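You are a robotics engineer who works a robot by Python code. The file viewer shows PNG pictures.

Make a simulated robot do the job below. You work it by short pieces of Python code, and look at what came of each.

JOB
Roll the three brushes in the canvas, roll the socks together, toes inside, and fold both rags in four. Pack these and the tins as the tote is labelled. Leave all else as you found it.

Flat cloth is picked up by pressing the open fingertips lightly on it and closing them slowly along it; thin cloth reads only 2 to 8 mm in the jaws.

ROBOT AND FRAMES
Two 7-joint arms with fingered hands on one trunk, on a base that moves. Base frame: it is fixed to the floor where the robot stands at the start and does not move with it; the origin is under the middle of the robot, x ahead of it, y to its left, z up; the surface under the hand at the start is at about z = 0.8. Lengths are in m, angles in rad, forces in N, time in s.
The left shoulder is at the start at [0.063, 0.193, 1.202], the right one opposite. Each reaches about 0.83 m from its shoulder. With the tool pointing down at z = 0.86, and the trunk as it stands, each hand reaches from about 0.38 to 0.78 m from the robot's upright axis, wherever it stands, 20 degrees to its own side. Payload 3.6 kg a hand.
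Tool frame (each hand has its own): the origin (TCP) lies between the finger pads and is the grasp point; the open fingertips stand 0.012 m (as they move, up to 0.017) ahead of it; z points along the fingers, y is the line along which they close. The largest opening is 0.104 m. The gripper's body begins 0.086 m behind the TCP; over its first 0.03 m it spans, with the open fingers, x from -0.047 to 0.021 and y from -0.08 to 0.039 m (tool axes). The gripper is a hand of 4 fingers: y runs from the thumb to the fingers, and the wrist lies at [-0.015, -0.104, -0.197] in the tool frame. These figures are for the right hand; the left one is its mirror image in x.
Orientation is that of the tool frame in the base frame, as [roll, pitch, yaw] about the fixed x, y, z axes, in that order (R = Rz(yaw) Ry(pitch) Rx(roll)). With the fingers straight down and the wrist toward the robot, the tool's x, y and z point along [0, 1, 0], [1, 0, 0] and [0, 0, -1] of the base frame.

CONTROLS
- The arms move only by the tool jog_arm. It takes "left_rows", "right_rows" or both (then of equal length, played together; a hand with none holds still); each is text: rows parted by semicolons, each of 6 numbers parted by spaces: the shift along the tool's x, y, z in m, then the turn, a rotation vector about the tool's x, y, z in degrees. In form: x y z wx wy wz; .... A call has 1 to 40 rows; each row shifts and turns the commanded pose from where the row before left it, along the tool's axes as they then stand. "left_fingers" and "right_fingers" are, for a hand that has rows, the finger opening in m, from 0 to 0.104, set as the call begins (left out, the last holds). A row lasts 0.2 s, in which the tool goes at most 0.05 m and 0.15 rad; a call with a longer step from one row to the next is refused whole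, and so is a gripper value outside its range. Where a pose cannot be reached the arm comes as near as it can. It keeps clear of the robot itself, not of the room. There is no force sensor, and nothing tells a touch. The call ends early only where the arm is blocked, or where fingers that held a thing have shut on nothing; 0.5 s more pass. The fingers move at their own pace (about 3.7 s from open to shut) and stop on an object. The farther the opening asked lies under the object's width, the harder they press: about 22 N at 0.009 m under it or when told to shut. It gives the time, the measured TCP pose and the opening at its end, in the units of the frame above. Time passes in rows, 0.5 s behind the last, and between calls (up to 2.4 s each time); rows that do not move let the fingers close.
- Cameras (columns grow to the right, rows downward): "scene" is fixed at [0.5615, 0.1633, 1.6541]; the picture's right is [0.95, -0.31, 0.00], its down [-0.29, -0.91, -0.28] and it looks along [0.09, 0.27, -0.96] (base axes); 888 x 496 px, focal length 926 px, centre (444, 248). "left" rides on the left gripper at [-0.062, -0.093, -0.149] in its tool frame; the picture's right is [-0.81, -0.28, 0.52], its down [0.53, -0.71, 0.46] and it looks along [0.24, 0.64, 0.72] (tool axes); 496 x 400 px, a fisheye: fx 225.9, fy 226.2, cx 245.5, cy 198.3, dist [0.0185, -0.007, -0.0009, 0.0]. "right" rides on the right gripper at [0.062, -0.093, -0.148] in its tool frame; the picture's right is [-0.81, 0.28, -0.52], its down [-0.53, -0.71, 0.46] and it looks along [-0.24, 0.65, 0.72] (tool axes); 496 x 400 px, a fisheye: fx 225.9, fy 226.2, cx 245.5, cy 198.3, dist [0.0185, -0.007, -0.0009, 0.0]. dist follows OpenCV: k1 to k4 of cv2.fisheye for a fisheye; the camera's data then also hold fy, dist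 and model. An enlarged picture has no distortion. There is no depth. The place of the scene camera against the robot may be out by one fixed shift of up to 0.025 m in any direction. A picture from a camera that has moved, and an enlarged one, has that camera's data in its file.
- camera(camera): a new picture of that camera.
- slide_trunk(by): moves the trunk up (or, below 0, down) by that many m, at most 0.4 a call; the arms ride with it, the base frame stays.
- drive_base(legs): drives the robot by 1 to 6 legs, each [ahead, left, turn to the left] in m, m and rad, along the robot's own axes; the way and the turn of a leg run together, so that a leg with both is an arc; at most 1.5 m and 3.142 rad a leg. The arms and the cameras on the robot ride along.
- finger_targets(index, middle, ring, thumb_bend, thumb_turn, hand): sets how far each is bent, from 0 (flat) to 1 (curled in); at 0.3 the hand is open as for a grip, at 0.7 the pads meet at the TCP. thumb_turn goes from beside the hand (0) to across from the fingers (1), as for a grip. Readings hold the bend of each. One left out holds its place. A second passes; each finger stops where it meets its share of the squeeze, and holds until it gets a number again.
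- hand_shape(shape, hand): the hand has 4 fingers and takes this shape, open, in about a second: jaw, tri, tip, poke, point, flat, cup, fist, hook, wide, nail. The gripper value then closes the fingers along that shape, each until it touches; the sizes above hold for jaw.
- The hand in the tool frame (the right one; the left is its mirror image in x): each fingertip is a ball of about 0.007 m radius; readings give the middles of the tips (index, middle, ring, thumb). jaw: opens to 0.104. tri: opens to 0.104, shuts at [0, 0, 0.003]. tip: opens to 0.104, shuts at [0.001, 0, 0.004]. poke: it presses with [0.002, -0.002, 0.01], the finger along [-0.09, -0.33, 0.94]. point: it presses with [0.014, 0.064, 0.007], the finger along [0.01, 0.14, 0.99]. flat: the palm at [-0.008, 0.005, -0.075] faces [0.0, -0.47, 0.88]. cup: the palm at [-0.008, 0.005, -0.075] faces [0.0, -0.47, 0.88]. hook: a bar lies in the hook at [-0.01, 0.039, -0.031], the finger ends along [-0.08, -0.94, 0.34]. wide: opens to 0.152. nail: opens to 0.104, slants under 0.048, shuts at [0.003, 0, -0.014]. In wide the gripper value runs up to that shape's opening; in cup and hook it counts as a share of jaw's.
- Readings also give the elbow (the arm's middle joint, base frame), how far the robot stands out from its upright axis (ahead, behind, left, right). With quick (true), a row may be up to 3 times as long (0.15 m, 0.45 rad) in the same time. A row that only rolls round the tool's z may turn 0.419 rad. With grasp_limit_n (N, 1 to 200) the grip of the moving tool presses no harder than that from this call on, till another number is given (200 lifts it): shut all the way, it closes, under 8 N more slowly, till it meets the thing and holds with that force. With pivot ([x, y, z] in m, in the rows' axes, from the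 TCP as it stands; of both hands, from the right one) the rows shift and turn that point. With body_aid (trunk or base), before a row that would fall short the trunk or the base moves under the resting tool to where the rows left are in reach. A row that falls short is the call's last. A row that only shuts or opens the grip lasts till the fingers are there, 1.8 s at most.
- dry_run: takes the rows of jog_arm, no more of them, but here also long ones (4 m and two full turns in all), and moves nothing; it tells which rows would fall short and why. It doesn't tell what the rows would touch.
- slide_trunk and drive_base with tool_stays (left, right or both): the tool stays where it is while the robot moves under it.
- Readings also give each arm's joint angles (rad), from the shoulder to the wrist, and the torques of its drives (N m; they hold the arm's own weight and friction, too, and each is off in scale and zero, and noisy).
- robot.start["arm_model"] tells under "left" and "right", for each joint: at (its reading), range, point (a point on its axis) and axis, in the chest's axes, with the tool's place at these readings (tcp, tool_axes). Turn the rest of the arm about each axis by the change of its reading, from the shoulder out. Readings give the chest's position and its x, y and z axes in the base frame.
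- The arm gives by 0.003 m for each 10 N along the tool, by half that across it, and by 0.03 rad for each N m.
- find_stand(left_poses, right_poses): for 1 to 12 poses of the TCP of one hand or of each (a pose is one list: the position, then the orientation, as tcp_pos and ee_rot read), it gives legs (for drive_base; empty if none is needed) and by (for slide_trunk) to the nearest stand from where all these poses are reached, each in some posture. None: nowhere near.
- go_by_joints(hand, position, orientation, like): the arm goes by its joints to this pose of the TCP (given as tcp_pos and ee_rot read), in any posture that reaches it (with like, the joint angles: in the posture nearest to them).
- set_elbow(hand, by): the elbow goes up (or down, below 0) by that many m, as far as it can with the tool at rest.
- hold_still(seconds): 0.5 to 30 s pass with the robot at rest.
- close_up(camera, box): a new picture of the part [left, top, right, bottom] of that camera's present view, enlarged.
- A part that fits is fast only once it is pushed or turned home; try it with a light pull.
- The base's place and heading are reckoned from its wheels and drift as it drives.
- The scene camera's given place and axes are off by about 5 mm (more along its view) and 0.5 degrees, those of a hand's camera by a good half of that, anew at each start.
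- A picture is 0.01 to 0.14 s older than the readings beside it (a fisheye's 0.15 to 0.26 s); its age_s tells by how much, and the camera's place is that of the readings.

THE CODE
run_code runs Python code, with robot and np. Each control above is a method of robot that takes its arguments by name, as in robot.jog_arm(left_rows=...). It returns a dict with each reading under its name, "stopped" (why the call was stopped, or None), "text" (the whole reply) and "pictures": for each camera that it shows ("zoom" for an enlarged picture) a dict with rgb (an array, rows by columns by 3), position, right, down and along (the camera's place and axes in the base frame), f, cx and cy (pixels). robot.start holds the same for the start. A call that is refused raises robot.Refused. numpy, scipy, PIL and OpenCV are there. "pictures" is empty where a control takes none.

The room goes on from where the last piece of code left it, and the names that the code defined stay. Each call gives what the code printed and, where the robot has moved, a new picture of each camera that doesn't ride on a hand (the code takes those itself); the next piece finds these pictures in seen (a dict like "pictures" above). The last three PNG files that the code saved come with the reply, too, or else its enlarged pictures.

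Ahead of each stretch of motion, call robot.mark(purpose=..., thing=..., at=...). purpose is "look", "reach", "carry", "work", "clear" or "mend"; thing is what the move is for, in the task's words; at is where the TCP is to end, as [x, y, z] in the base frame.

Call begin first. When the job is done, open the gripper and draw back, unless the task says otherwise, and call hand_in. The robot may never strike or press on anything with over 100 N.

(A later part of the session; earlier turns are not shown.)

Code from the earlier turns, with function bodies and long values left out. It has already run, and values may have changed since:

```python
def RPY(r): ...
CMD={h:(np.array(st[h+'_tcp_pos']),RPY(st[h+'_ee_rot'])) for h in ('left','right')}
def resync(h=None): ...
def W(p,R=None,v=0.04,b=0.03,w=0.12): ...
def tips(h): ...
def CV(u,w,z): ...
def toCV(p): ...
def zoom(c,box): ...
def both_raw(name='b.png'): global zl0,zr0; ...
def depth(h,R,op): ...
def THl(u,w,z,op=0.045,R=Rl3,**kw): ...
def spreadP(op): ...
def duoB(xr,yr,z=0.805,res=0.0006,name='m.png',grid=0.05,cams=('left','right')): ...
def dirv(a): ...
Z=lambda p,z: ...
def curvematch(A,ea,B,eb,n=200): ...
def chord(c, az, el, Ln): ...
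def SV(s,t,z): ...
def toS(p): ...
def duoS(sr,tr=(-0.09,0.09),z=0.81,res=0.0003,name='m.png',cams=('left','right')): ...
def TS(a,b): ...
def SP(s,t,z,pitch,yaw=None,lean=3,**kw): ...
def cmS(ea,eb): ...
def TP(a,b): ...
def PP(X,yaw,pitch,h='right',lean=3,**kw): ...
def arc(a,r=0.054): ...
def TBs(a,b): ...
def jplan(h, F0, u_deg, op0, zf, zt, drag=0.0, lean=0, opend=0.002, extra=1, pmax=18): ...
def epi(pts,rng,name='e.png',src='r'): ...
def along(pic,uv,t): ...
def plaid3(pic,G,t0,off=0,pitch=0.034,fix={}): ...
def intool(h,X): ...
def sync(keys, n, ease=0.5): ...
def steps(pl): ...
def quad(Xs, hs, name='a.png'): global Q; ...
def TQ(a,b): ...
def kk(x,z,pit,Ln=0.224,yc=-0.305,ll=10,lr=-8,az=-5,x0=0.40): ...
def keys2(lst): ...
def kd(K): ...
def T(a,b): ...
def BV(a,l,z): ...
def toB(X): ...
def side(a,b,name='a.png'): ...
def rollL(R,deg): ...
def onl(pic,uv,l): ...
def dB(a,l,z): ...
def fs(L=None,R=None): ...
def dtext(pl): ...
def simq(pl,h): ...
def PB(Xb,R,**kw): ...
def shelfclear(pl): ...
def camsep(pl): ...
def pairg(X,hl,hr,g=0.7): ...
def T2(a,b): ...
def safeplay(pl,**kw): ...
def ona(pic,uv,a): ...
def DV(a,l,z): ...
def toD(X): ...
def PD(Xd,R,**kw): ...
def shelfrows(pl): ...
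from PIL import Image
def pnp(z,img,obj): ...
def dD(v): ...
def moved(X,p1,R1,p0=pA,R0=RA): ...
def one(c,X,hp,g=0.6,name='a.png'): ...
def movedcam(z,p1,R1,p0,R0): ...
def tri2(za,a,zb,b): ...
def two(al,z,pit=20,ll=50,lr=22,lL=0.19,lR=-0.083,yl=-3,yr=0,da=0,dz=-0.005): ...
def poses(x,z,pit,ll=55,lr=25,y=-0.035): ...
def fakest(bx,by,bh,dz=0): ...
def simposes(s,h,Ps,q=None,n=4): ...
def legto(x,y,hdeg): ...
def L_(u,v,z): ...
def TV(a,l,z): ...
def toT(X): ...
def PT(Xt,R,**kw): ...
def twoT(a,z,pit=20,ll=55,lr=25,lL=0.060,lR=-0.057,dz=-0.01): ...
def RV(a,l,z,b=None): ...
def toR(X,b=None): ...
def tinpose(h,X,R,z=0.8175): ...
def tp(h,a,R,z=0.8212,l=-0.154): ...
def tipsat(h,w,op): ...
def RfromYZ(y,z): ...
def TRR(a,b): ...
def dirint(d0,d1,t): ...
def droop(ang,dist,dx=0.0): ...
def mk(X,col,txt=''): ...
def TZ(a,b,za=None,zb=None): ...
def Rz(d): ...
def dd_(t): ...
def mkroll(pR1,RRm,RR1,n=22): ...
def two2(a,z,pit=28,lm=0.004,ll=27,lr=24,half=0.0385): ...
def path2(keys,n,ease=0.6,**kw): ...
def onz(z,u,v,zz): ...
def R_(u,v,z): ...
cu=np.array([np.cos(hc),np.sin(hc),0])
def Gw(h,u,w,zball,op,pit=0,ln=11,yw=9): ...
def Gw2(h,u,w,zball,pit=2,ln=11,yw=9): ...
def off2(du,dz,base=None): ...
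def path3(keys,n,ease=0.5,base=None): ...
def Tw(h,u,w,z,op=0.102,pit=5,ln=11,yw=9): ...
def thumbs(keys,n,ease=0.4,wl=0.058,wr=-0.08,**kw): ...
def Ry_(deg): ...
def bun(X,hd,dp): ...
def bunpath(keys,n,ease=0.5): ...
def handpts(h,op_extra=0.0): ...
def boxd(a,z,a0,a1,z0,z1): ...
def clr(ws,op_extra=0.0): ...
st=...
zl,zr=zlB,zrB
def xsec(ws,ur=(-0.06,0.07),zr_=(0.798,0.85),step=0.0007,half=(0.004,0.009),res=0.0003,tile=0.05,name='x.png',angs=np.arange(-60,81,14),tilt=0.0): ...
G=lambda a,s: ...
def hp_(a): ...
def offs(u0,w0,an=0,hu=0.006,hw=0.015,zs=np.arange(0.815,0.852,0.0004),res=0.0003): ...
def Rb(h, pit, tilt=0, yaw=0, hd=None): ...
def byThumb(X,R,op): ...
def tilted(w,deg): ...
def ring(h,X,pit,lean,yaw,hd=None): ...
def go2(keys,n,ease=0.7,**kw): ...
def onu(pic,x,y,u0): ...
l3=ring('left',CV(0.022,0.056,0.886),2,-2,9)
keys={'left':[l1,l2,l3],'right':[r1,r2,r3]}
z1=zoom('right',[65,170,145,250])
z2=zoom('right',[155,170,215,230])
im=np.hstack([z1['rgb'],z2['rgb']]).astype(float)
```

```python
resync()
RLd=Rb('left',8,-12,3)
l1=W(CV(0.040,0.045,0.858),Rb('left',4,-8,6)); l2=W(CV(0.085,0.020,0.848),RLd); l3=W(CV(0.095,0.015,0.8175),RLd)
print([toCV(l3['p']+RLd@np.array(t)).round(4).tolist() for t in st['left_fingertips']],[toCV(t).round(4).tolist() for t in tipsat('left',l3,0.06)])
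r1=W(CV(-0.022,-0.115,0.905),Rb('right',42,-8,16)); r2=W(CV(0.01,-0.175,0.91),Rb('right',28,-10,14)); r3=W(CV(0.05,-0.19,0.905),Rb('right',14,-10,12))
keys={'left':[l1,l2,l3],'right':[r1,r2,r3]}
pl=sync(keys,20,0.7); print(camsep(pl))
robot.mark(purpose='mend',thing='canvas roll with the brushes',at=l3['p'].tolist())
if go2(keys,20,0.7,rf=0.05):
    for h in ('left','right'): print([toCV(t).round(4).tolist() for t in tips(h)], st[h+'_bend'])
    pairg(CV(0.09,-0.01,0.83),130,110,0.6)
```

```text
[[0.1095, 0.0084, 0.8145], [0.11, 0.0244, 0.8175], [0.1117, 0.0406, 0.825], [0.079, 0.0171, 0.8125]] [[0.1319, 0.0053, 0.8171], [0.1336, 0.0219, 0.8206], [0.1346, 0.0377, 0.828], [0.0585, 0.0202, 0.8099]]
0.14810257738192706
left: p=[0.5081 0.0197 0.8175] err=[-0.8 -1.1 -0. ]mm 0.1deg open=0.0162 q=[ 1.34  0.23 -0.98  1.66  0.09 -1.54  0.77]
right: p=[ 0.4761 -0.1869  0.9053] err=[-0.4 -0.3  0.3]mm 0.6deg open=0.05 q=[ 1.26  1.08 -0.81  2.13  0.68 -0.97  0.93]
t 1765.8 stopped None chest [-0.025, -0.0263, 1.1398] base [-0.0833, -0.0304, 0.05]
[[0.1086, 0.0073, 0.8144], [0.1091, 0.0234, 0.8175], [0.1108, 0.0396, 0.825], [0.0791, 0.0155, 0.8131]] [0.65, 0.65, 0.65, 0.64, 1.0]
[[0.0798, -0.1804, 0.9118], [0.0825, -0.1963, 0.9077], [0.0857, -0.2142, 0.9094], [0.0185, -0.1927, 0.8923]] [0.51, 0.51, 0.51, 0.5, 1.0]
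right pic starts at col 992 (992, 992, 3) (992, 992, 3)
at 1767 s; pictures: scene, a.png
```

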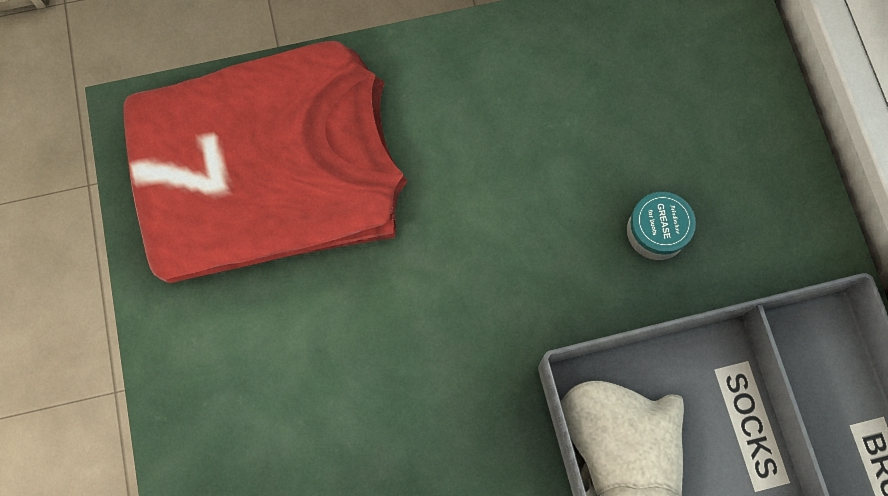

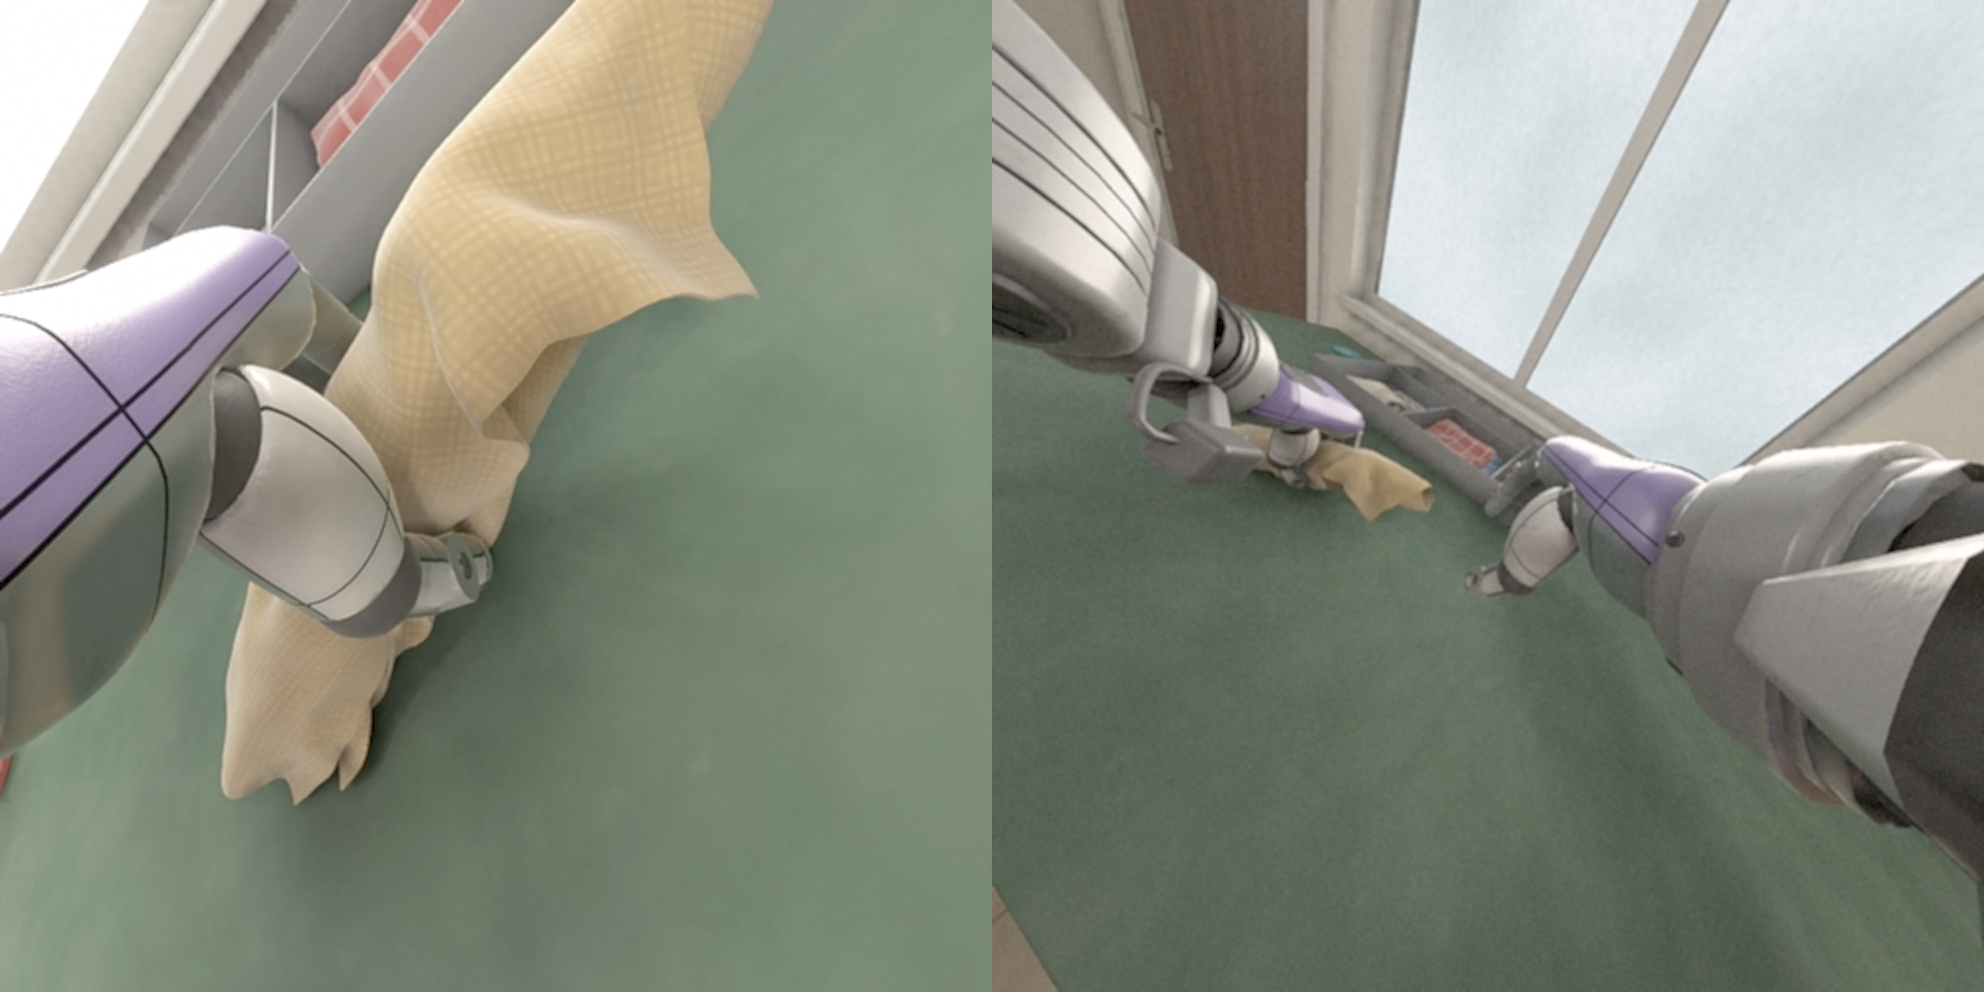

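```python
pL,RL=CMD['left']
robot.mark(purpose='clear',thing='canvas roll with the brushes',at=CV(0.06,0.11,0.905).tolist())
if go2({'left':[W(pL+[0,0,0.003],RL)]},10,0.2,lf=0.075,grasp_limit_n=15):
    keys={'left':[W(pL+[0,0.002,0.045],Rb('left',8,-6,4)),W(CV(0.08,0.06,0.90),Rb('left',11,4,8)),W(CV(0.06,0.10,0.91),Rb('left',14,10,10))],'right':[W(CV(0.053,-0.18,0.907),CMD['right'][1]),W(CV(0.057,-0.165,0.909),CMD['right'][1]),W(CV(0.06,-0.15,0.91),CMD['right'][1])]}
    if go2(keys,14,0.7):
        pairg(CV(0.09,-0.01,0.82),95,95,0.7)
```

```text
left: p=[0.5084 0.0209 0.8205] err=[-0.5  0.1 -0. ]mm 0.1deg open=0.075 q=[ 1.35  0.24 -1.    1.66  0.1  -1.54  0.78]
right: p=[ 0.476  -0.1868  0.9055] err=[-0.5 -0.2  0.5]mm 0.6deg open=0.05 q=[ 1.26  1.08 -0.81  2.14  0.68 -0.97  0.93]
t 1769.7 stopped None chest [-0.025, -0.0263, 1.1399] base [-0.0833, -0.0304, 0.05]
left: p=[0.4688 0.1035 0.9101] err=[0.  0.  0.1]mm 0.4deg open=0.075 q=[ 1.14  0.64 -0.57  2.11  0.53 -1.3   0.72]
right: p=[ 0.4835 -0.146   0.9105] err=[-0.5  0.1  0.5]mm 0.5deg open=0.05 q=[ 1.32  0.93 -0.84  2.12  0.61 -1.1   0.95]
t 1773.1 stopped None chest [-0.025, -0.0261, 1.1396] base [-0.0833, -0.0304, 0.05]
right pic starts at col 992 (992, 992, 3) (992, 992, 3)
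at 1774 s; pictures: scene, a.png
```

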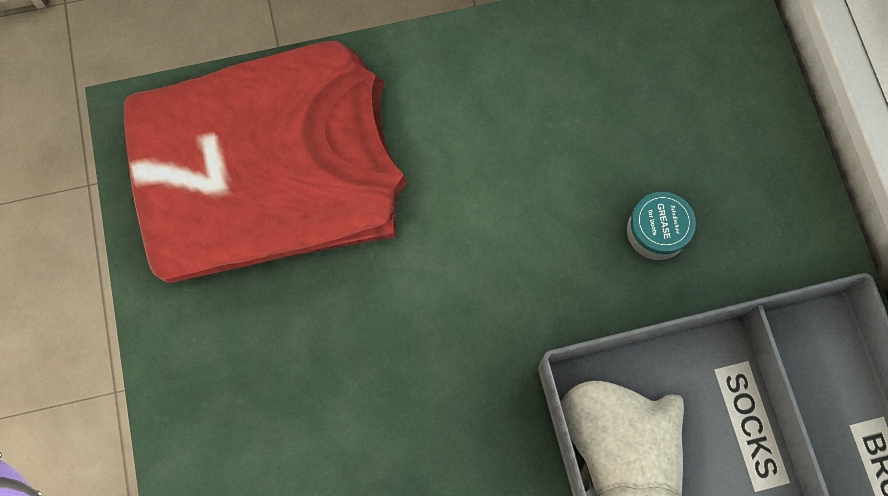

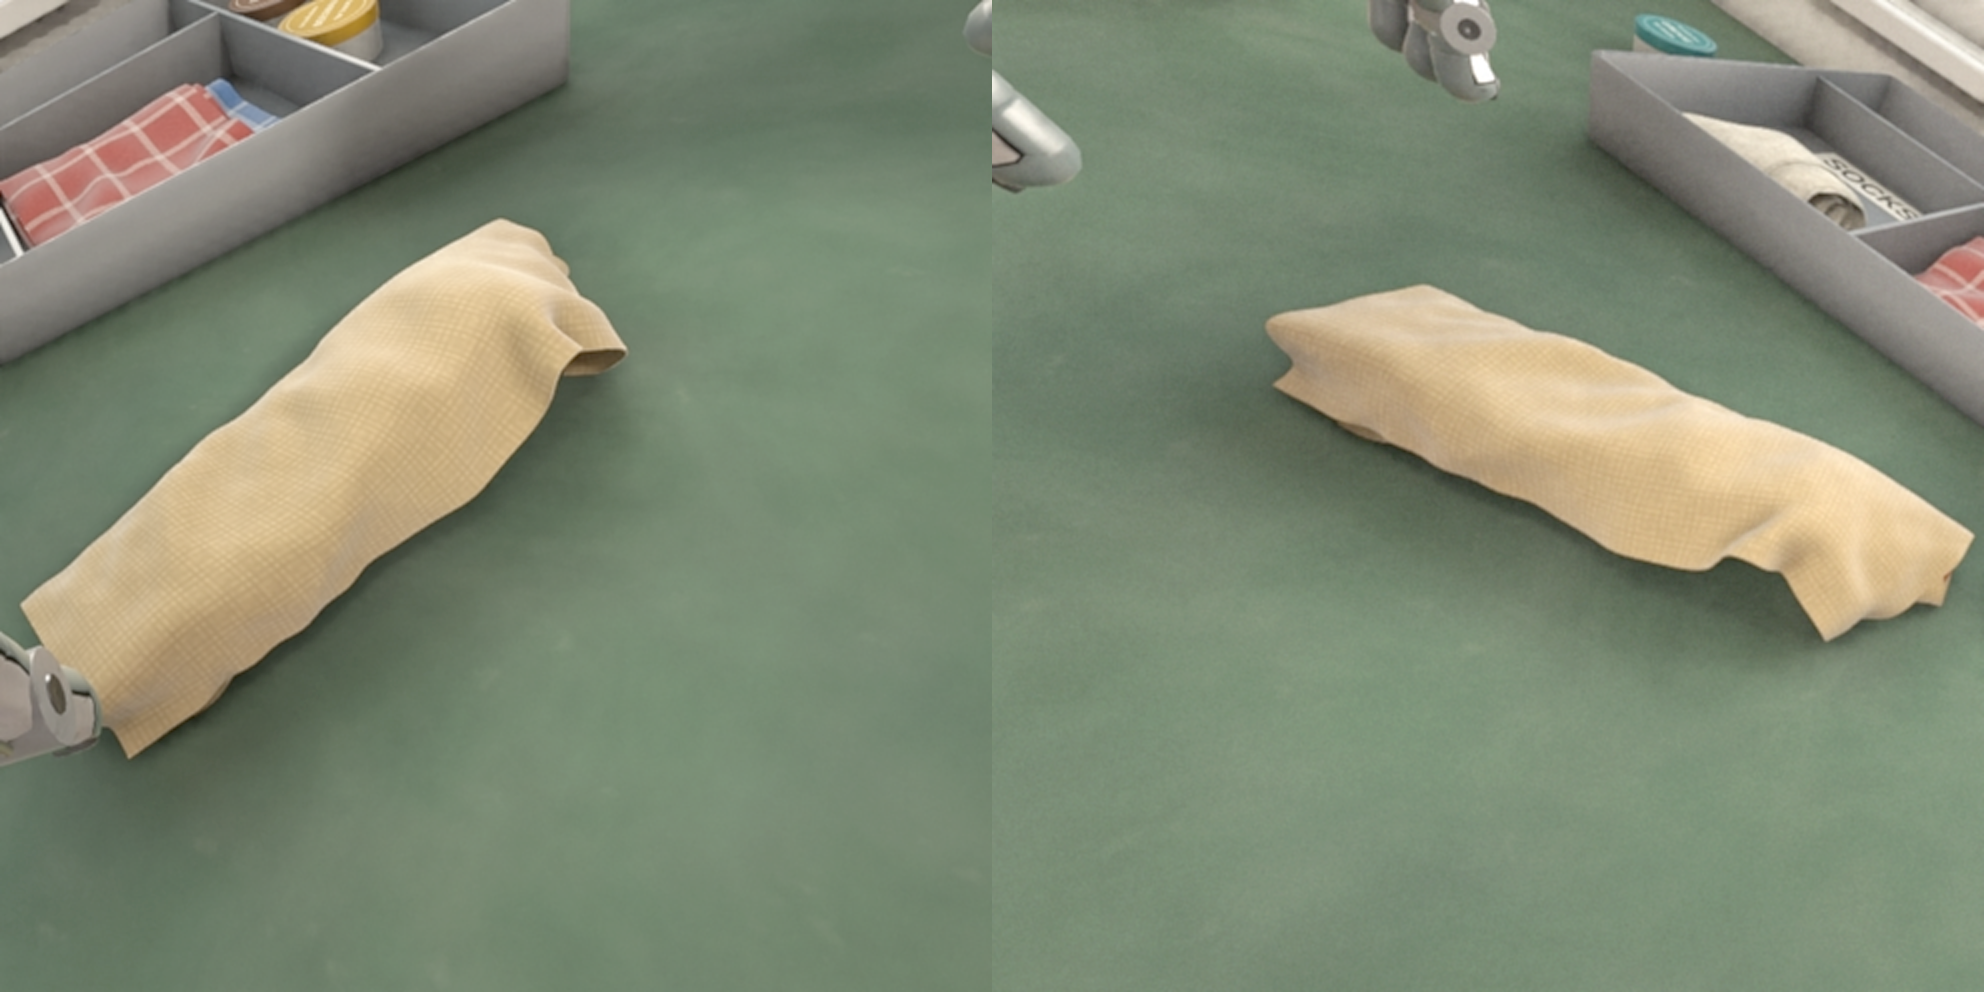

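```python
for nm,a,b in [('L corner',(130,757),(1275,385)),('R corner',(627,352),(1827,641)),('arch',(578,352),(1725,558)),('arch2',(600,349),(1783,573)),('L far',(22,603),(1425,287)),('R far',(503,220),(1973,537)),('hem mid',(478,495),(1620,555))]:
    X,e=TBs(a,b); print(nm,toCV(X).round(4),e)
pairg(CV(0.08,-0.11,0.815),32,50,0.7); zlB,zrB=zl,zr; Image.open('a.png').save('l.png')
pairg(CV(0.08,0.08,0.815),50,32,0.7); zlA,zrA=zl,zr
```

```text
L corner [0.0499 0.1059 0.8062] [0.0005 0.0005]
R corner [ 0.0672 -0.0985  0.8138] [0.0002 0.0002]
arch [ 0.0519 -0.062   0.8491] [0.001 0.001]
arch2 [ 0.0605 -0.0764  0.8387] [0.0029 0.0029]
L far [0.1058 0.1122 0.823 ] [0.0004 0.0004]
R far [ 0.137  -0.1238  0.8251] [0.0008 0.0008]
hem mid [ 0.053  -0.0252  0.8172] [0.0005 0.0005]
right pic starts at col 992 (992, 992, 3) (992, 992, 3)
right pic starts at col 992 (992, 992, 3) (992, 992, 3)
at 1775 s; pictures: l.png, a.png
```

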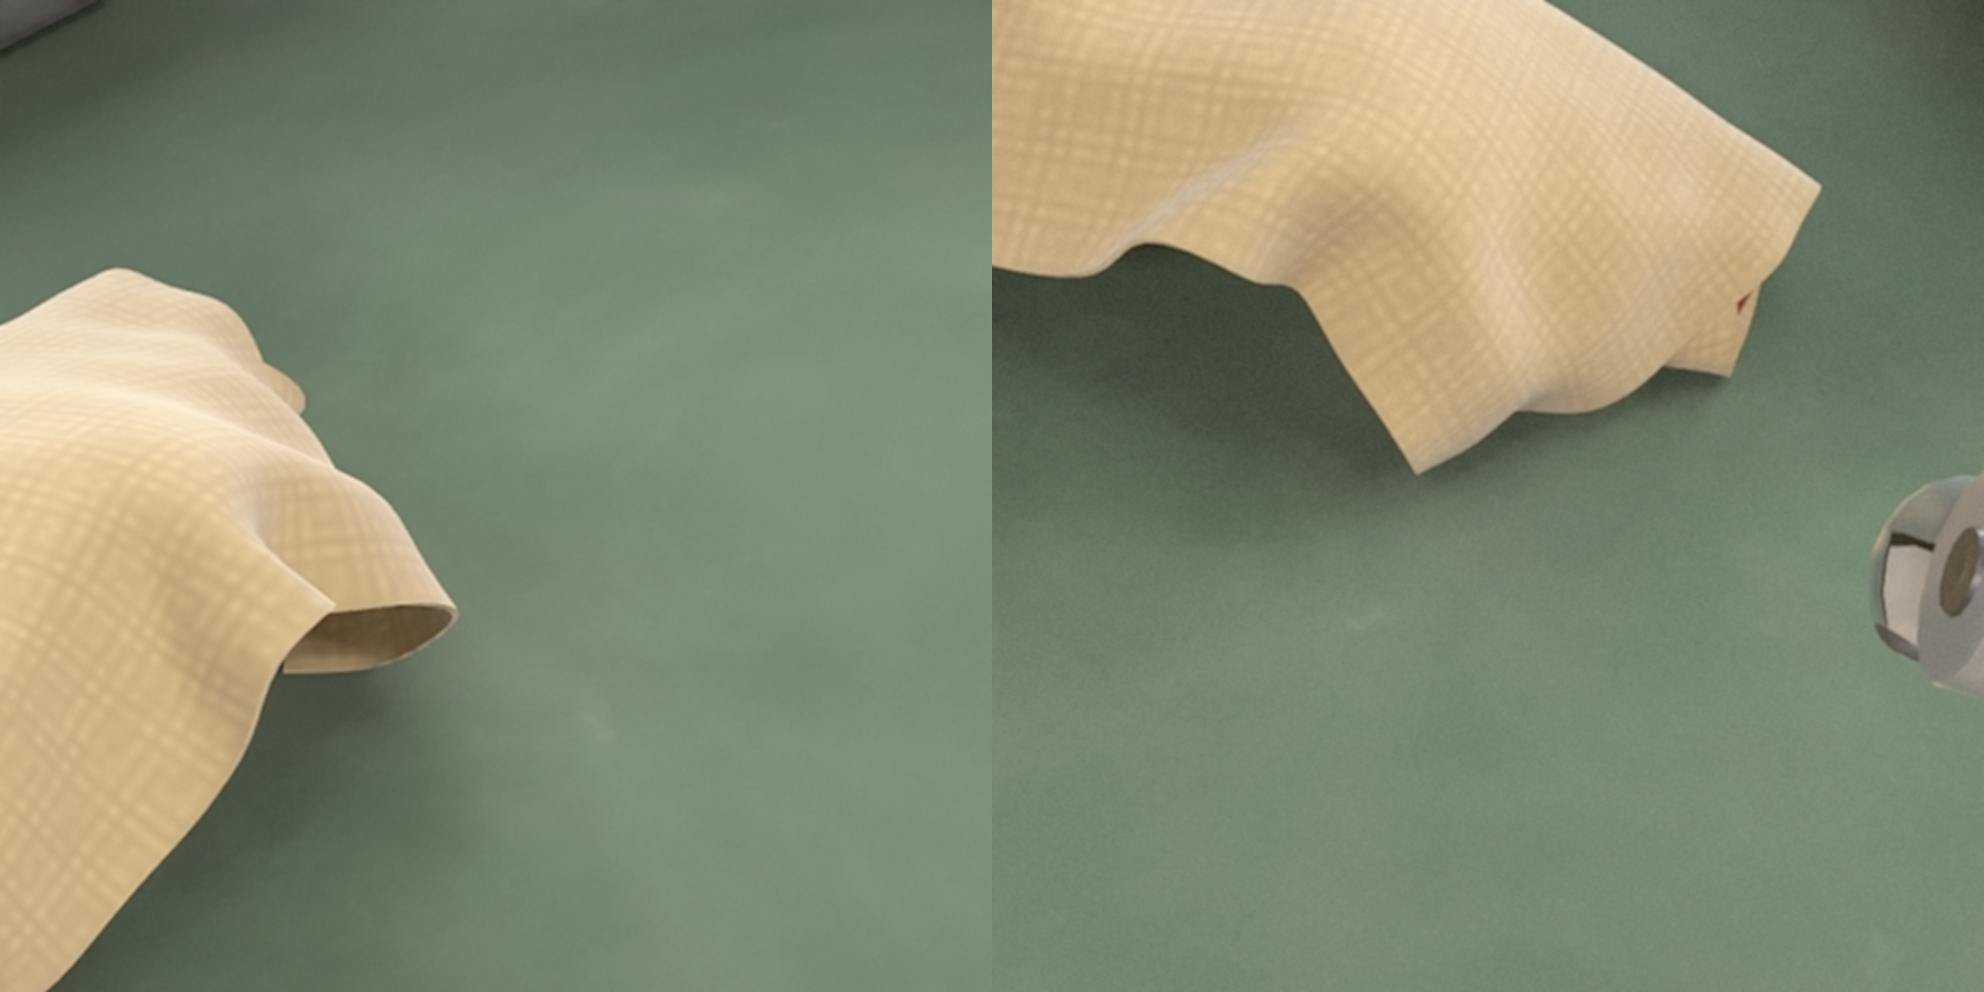

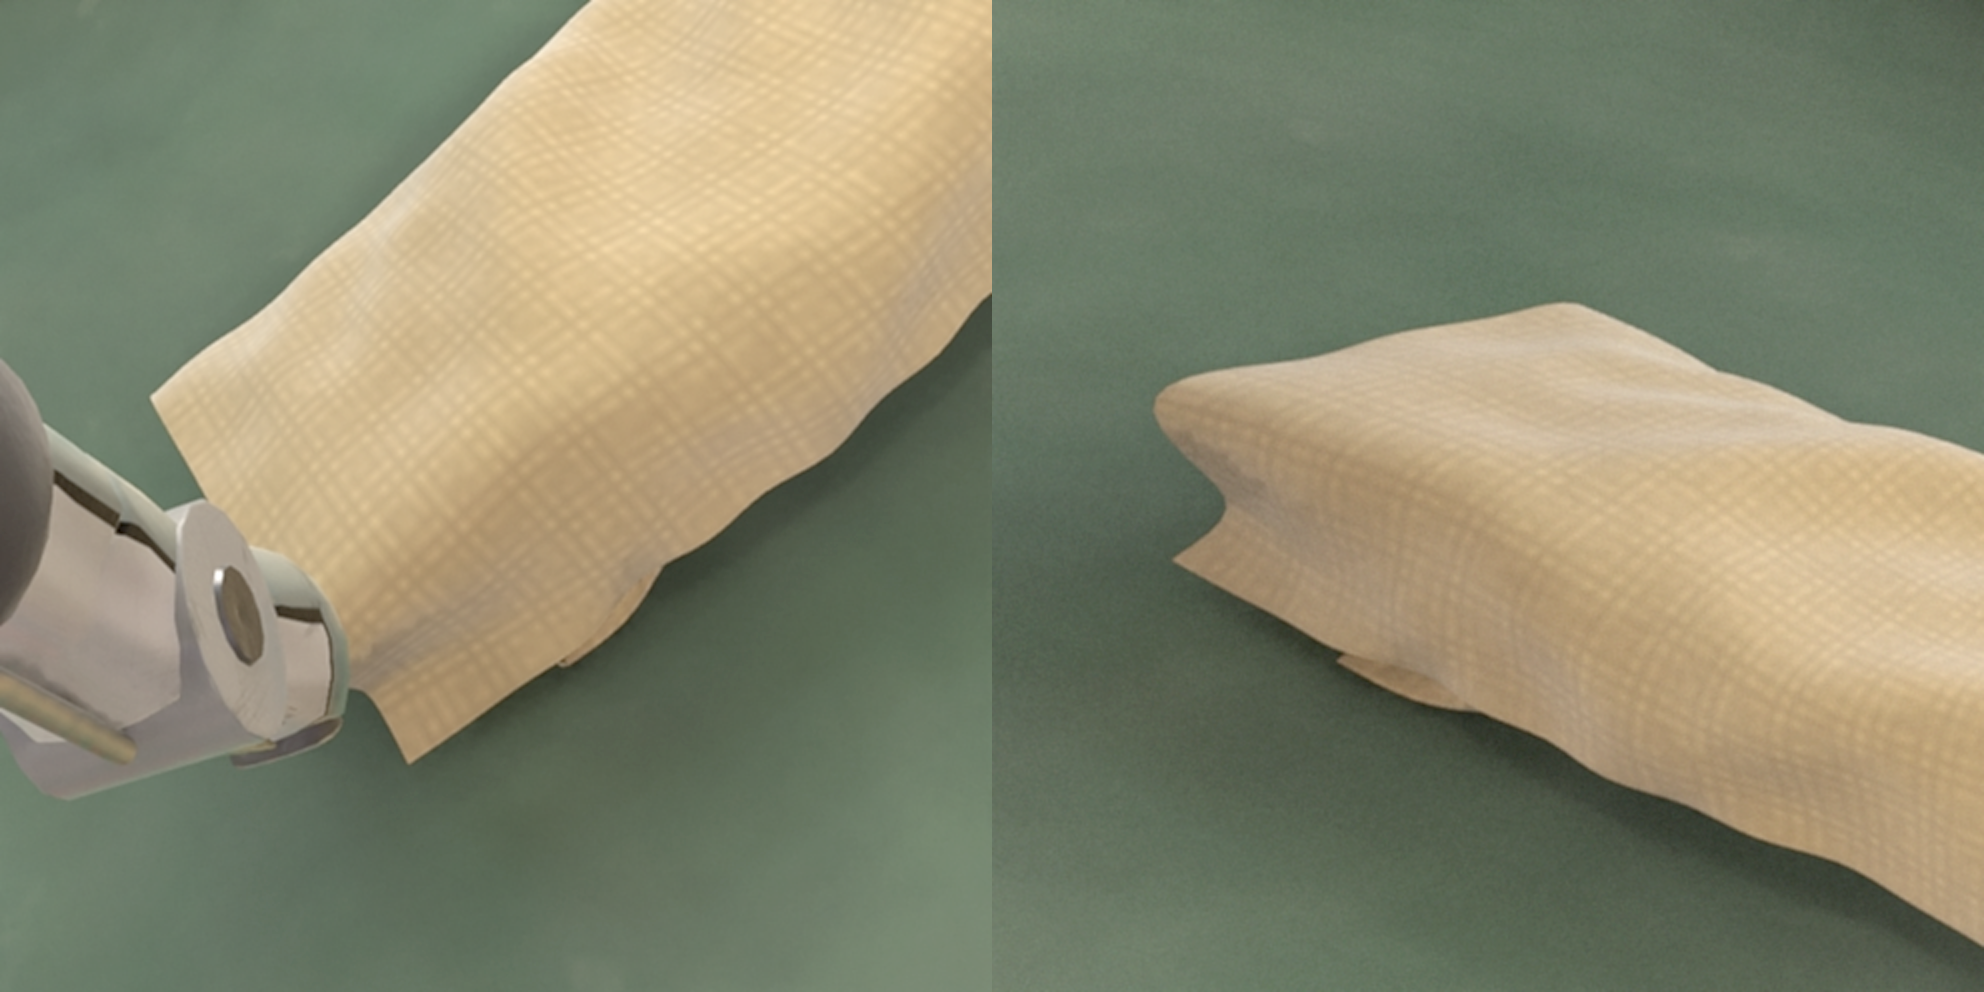

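```python
zl,zr=zlB,zrB
for nm,a,b in [('arch peak',(333,605),(1150,243)),('loop tip',(457,612),(1418,472)),('arch left',(255,735),(1085,277)),('red',(290,385),(1743,300))]:
    X,e=TBs(a,b); print(nm,toCV(X).round(4),e)
# hem curve by epipolar search
def curve3(ptsL,ptsR):
    from scipy.interpolate import interp1d
    f=lambda P: interp1d(np.linspace(0,1,len(P)),np.array(P,float),axis=0)
    fl,fr=f(ptsL),f(ptsR); out=[]
    for s in np.linspace(0,1,len(ptsR)):
        best=min(((TBs(tuple(fl(t)),tuple(fr(s)))) for t in np.linspace(0,1,120)),key=lambda r:r[1][0]); out.append((toCV(best[0]).round(4).tolist(),round(float(best[1][0]),4)))
    return out
for r in curve3([(45,990),(150,875),(215,805),(255,735),(280,662),(305,628),(333,607),(400,604),(457,612)],[(995,267),(1085,277),(1120,257),(1150,243),(1210,260),(1262,284),(1300,292),(1360,385),(1418,472)]): print(r)
```

```text
arch peak [ 0.0516 -0.0627  0.8502] [0.0008 0.0008]
loop tip [ 0.0662 -0.0981  0.8148] [0.0003 0.0003]
arch left [ 0.0538 -0.0549  0.8346] [0.0008 0.0008]
red [ 0.1118 -0.1224  0.8177] [0.0034 0.0034]
([0.0543, -0.043, 0.8253], 0.0)
([0.0554, -0.0537, 0.831], 0.0)
([0.0438, -0.0634, 0.8551], 0.0)
([0.0557, -0.0602, 0.8427], 0.0)
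([0.0567, -0.0673, 0.844], 0.0001)
([0.0615, -0.072, 0.8376], 0.0005)
([0.0643, -0.0756, 0.835], 0.0012)
([0.0656, -0.0869, 0.825], 0.0)
([0.0909, -0.093, 0.7763], 0.0001)
at 1775 s; pictures: none, as the robot has not moved
```

```python
resync()
RP=Rb('right',47,-6,6); RQ=Rb('left',45,8,6)
gR=W(CV(0.072,-0.060,0.840),RP)
print([toCV(t).round(4).tolist() for t in tipsat('right',gR,0.036)],[toCV(t).round(4).tolist() for t in tipsat('right',gR,0.002)])
keys={'right':[W(CV(0.03,-0.10,0.878),Rb('right',33,-8,8)),W(CV(0.025,-0.066,0.846),RP),W(CV(0.05,-0.061,0.841),RP),gR],
      'left':[W(CV(0.03,0.095,0.885),Rb('left',28,9,8)),W(CV(0.012,0.085,0.855),Rb('left',40,8,7)),byThumb(CV(0.0,0.075,0.818),RQ,0.036),byThumb(CV(0.012,0.07,0.8135),RQ,0.036)]}
pl=sync(keys,20,0.6); print(camsep(pl))
robot.mark(purpose='mend',thing='canvas hem',at=gR['p'].tolist())
if go2(keys,20,0.6,lf=0.036,rf=0.036):
    for h in ('left','right'): print([toCV(t).round(4).tolist() for t in tips(h)])
    pairg(CV(0.07,-0.01,0.83),110,110,0.6)
```

```text
[[0.0918, -0.0545, 0.8567], [0.0929, -0.0714, 0.8549], [0.091, -0.0887, 0.8558], [0.0569, -0.0588, 0.8193]] [[0.0803, -0.0539, 0.8442], [0.0814, -0.0708, 0.8424], [0.0795, -0.0881, 0.8433], [0.0684, -0.0594, 0.8317]]
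0.06927546150029076
left: p=[0.4385 0.0717 0.8331] err=[-0.4 -0.3 -0.2]mm 0.4deg open=0.0361 q=[ 0.54  0.43 -0.58  2.12 -0.62 -0.7   1.09]
right: p=[ 0.4899 -0.0553  0.8403] err=[-0.6  0.2  0.3]mm 0.6deg open=0.0365 q=[ 0.93  0.54 -0.98  1.97 -0.73 -0.99  1.45]
t 1779.5 stopped None chest [-0.025, -0.0263, 1.1402] base [-0.0833, -0.0304, 0.05]
[[0.0467, 0.0642, 0.8501], [0.0497, 0.0806, 0.8467], [0.0502, 0.0973, 0.8477], [0.0112, 0.0705, 0.8128]]
[[0.0911, -0.054, 0.8571], [0.0918, -0.0706, 0.8547], [0.0912, -0.0886, 0.8567], [0.0562, -0.0583, 0.8189]]
right pic starts at col 992 (992, 992, 3) (992, 992, 3)
at 1780 s; pictures: scene, a.png
```

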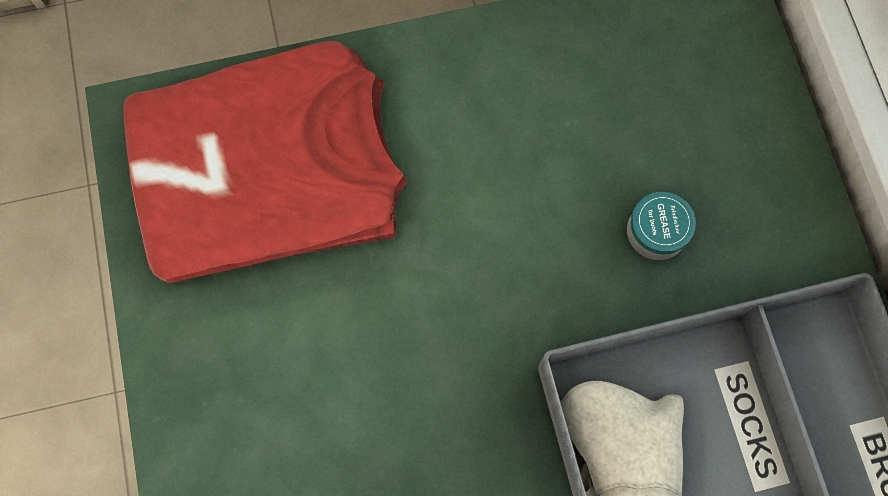

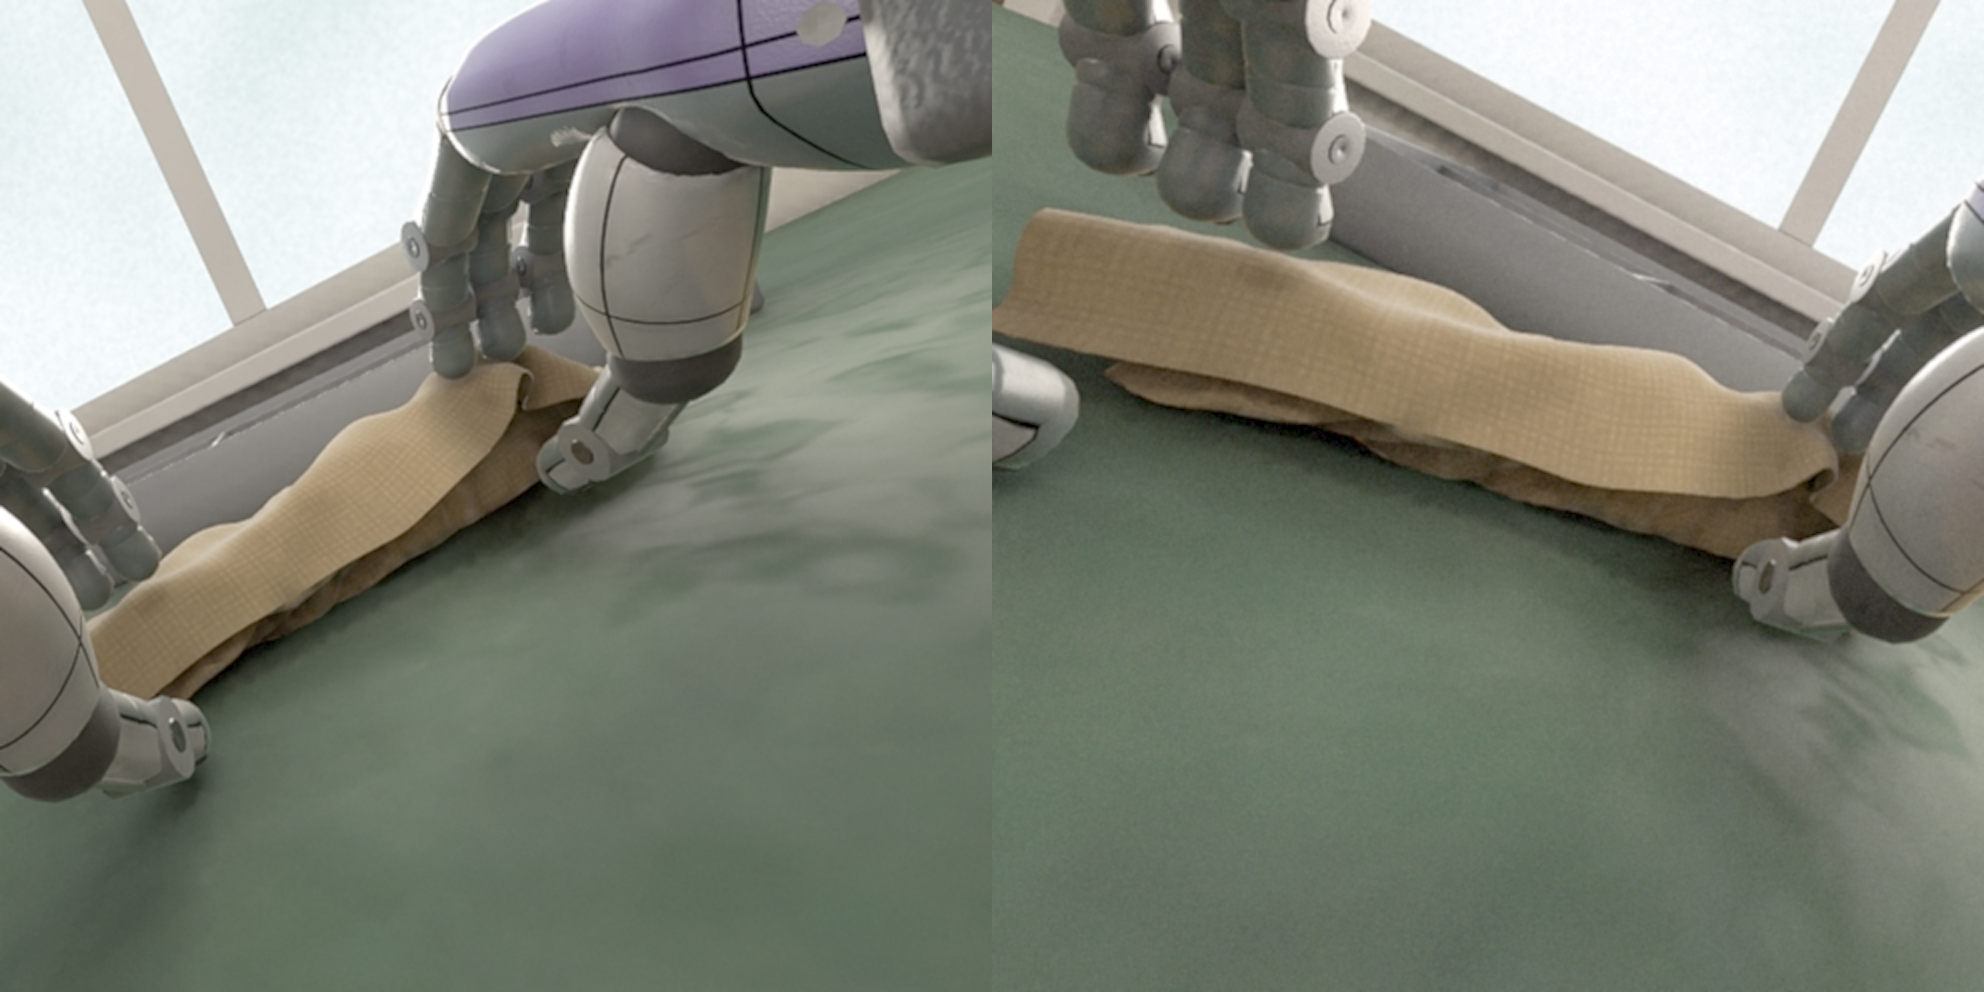

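```python
pR,RR=CMD['right']
robot.mark(purpose='work',thing='canvas hem',at=(pR+[0,0,0.04]).tolist())
go2({'right':[W(pR+0.002*cu,RR)]},8,0.2,rf=0.0,grasp_limit_n=14)
if go2({'right':[W(CV(0.066,-0.072,0.882),Rb('right',40,-6,8))]},9,0.7):
    pairg(CV(0.07,0.0,0.835),110,110,0.55)
```

```text
left: p=[0.4381 0.0716 0.8332] err=[-0.8 -0.4 -0.1]mm 0.4deg open=0.0361 q=[ 0.54  0.43 -0.58  2.12 -0.62 -0.7   1.09]
right: p=[ 0.4922 -0.0549  0.8407] err=[-0.3  0.5  0.7]mm 0.6deg open=0.0 q=[ 0.93  0.54 -0.98  1.96 -0.72 -0.98  1.45]
t 1783.7 stopped None chest [-0.0252, -0.0263, 1.1402] base [-0.0833, -0.0304, 0.05]
left: p=[0.4382 0.0716 0.8331] err=[-0.7 -0.4 -0.2]mm 0.4deg open=0.0361 q=[ 0.54  0.43 -0.58  2.12 -0.62 -0.7   1.09]
right: p=[ 0.4851 -0.0677  0.882 ] err=[-0.2  0.1  0. ]mm 0.1deg open=0.0 q=[ 1.05  0.64 -0.95  2.14 -0.37 -1.09  1.26]
t 1786.0 stopped None chest [-0.025, -0.0263, 1.1397] base [-0.0833, -0.0304, 0.05]
right pic starts at col 992 (992, 992, 3) (992, 992, 3)
at 1787 s; pictures: scene, a.png
```

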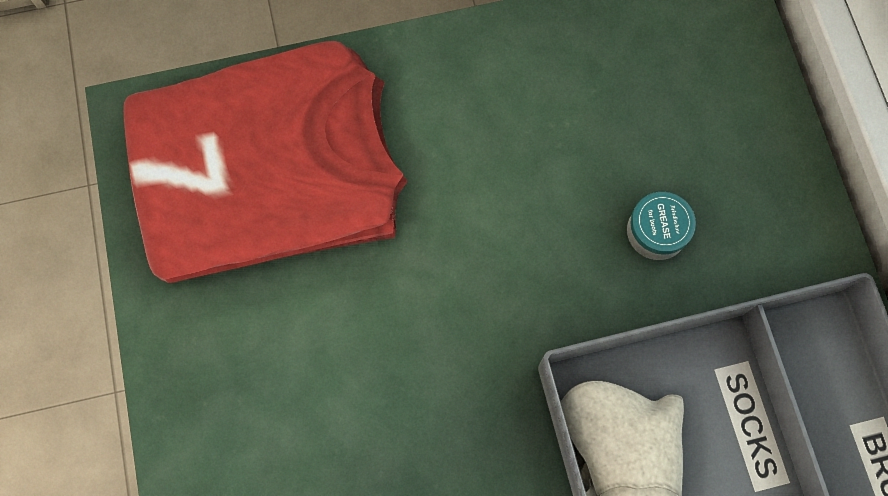

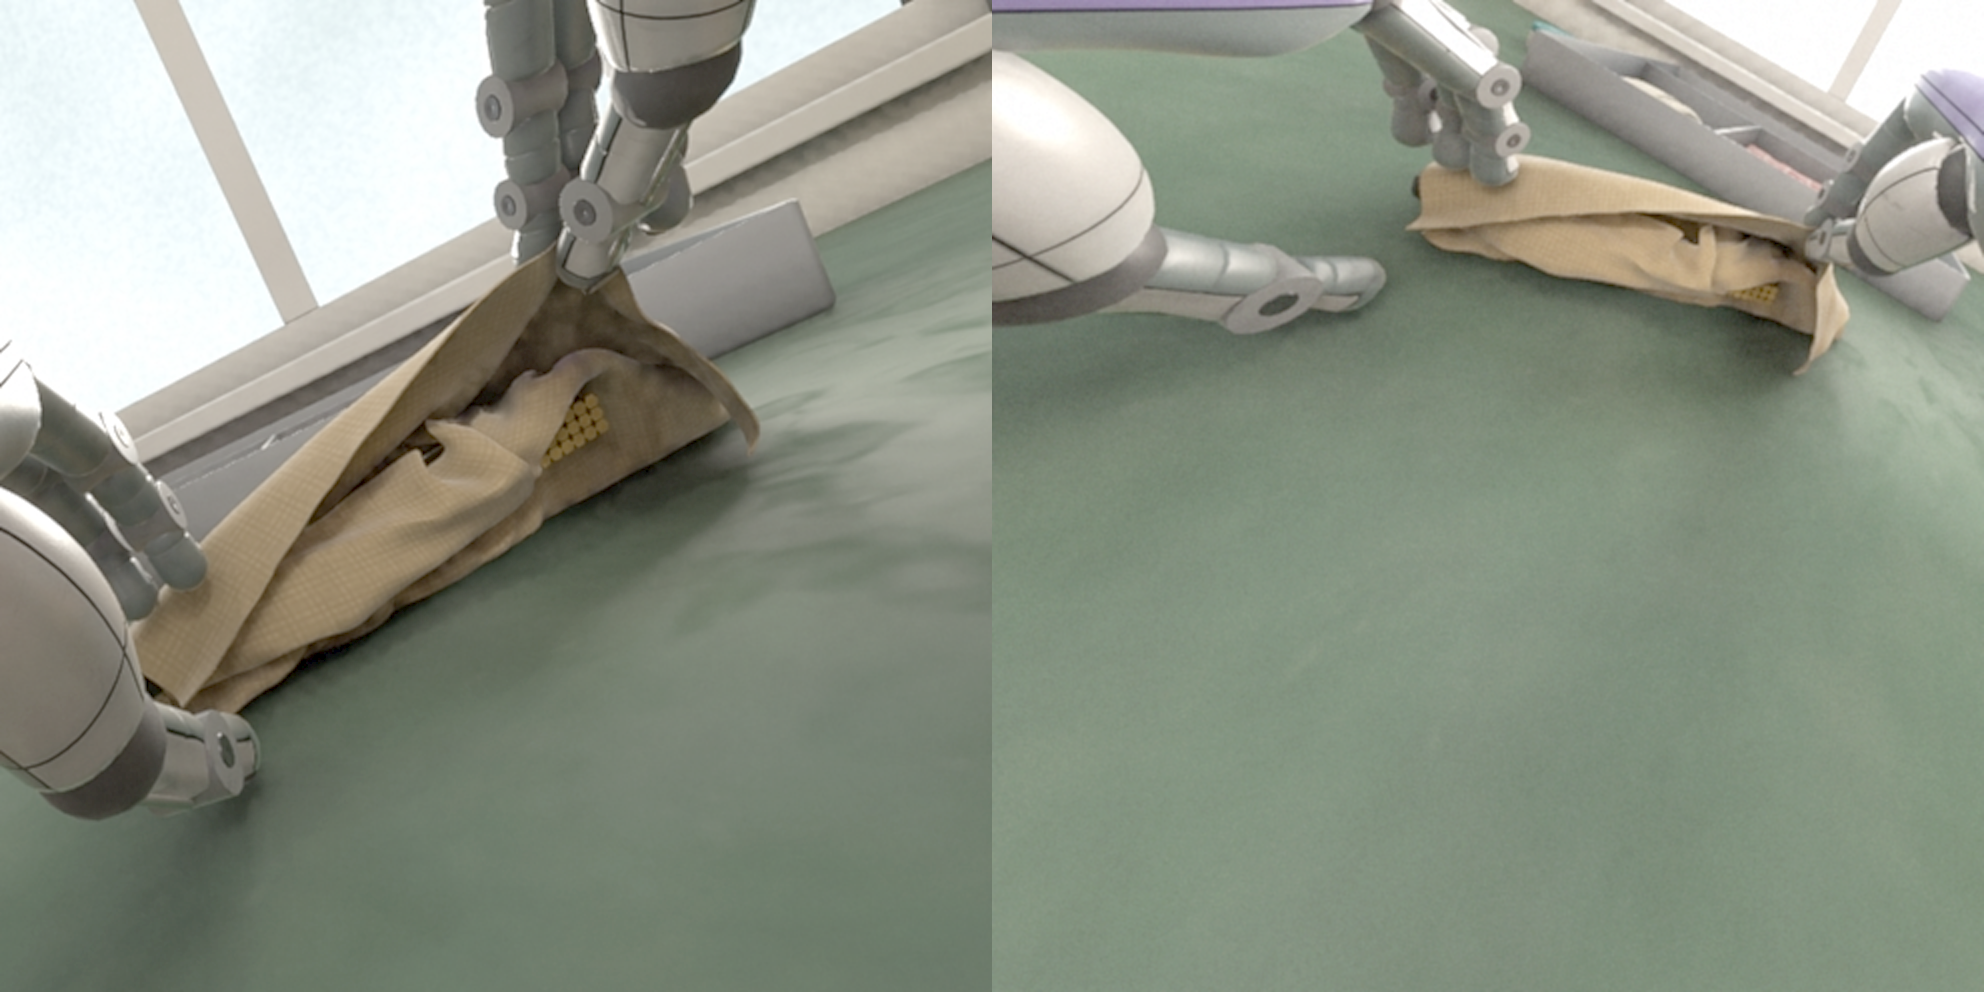

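```python
keys={'right':[W(CV(0.105,-0.052,0.907),Rb('right',28,-6,8)),W(CV(0.155,-0.042,0.902),Rb('right',15,-6,8)),W(CV(0.198,-0.05,0.862),Rb('right',6,-6,8)),W(CV(0.212,-0.062,0.832),Rb('right',3,-6,8))],
      'left':[W(CV(0.02,0.085,0.86),Rb('left',38,8,7)),W(CV(0.03,0.105,0.89),Rb('left',26,9,8)),W(CV(0.05,0.115,0.90),Rb('left',16,10,9)),W(CV(0.06,0.12,0.90),Rb('left',12,10,9))]}
pl=sync(keys,24,0.5); print(camsep(pl), toT(CV(0.212,-0.062,0.83)))
robot.mark(purpose='work',thing='canvas hem',at=keys['right'][-1]['p'].tolist())
if go2(keys,24,0.5):
    both_raw()
    pairg(CV(0.125,-0.01,0.815),100,120,0.65)
```

```text
0.10777416927022494 [-0.1385 -0.0075  0.83  ]
left: p=[0.4668 0.1234 0.9   ] err=[-0.8 -0.   0. ]mm 0.3deg open=0.0361 q=[ 1.14  0.68 -0.56  2.09  0.58 -1.3   0.71]
right: p=[ 0.629  -0.0481  0.8333] err=[-1.4  0.8  1.3]mm 0.1deg open=0.0 q=[ 1.59  0.26 -0.92  1.11  0.6  -1.07  0.61]
t 1792.4 stopped None chest [-0.0256, -0.0262, 1.1399] base [-0.0833, -0.0304, 0.05]
right pic starts at col 992 (992, 992, 3) (992, 992, 3)
at 1795 s; pictures: scene, b.png, a.png
```

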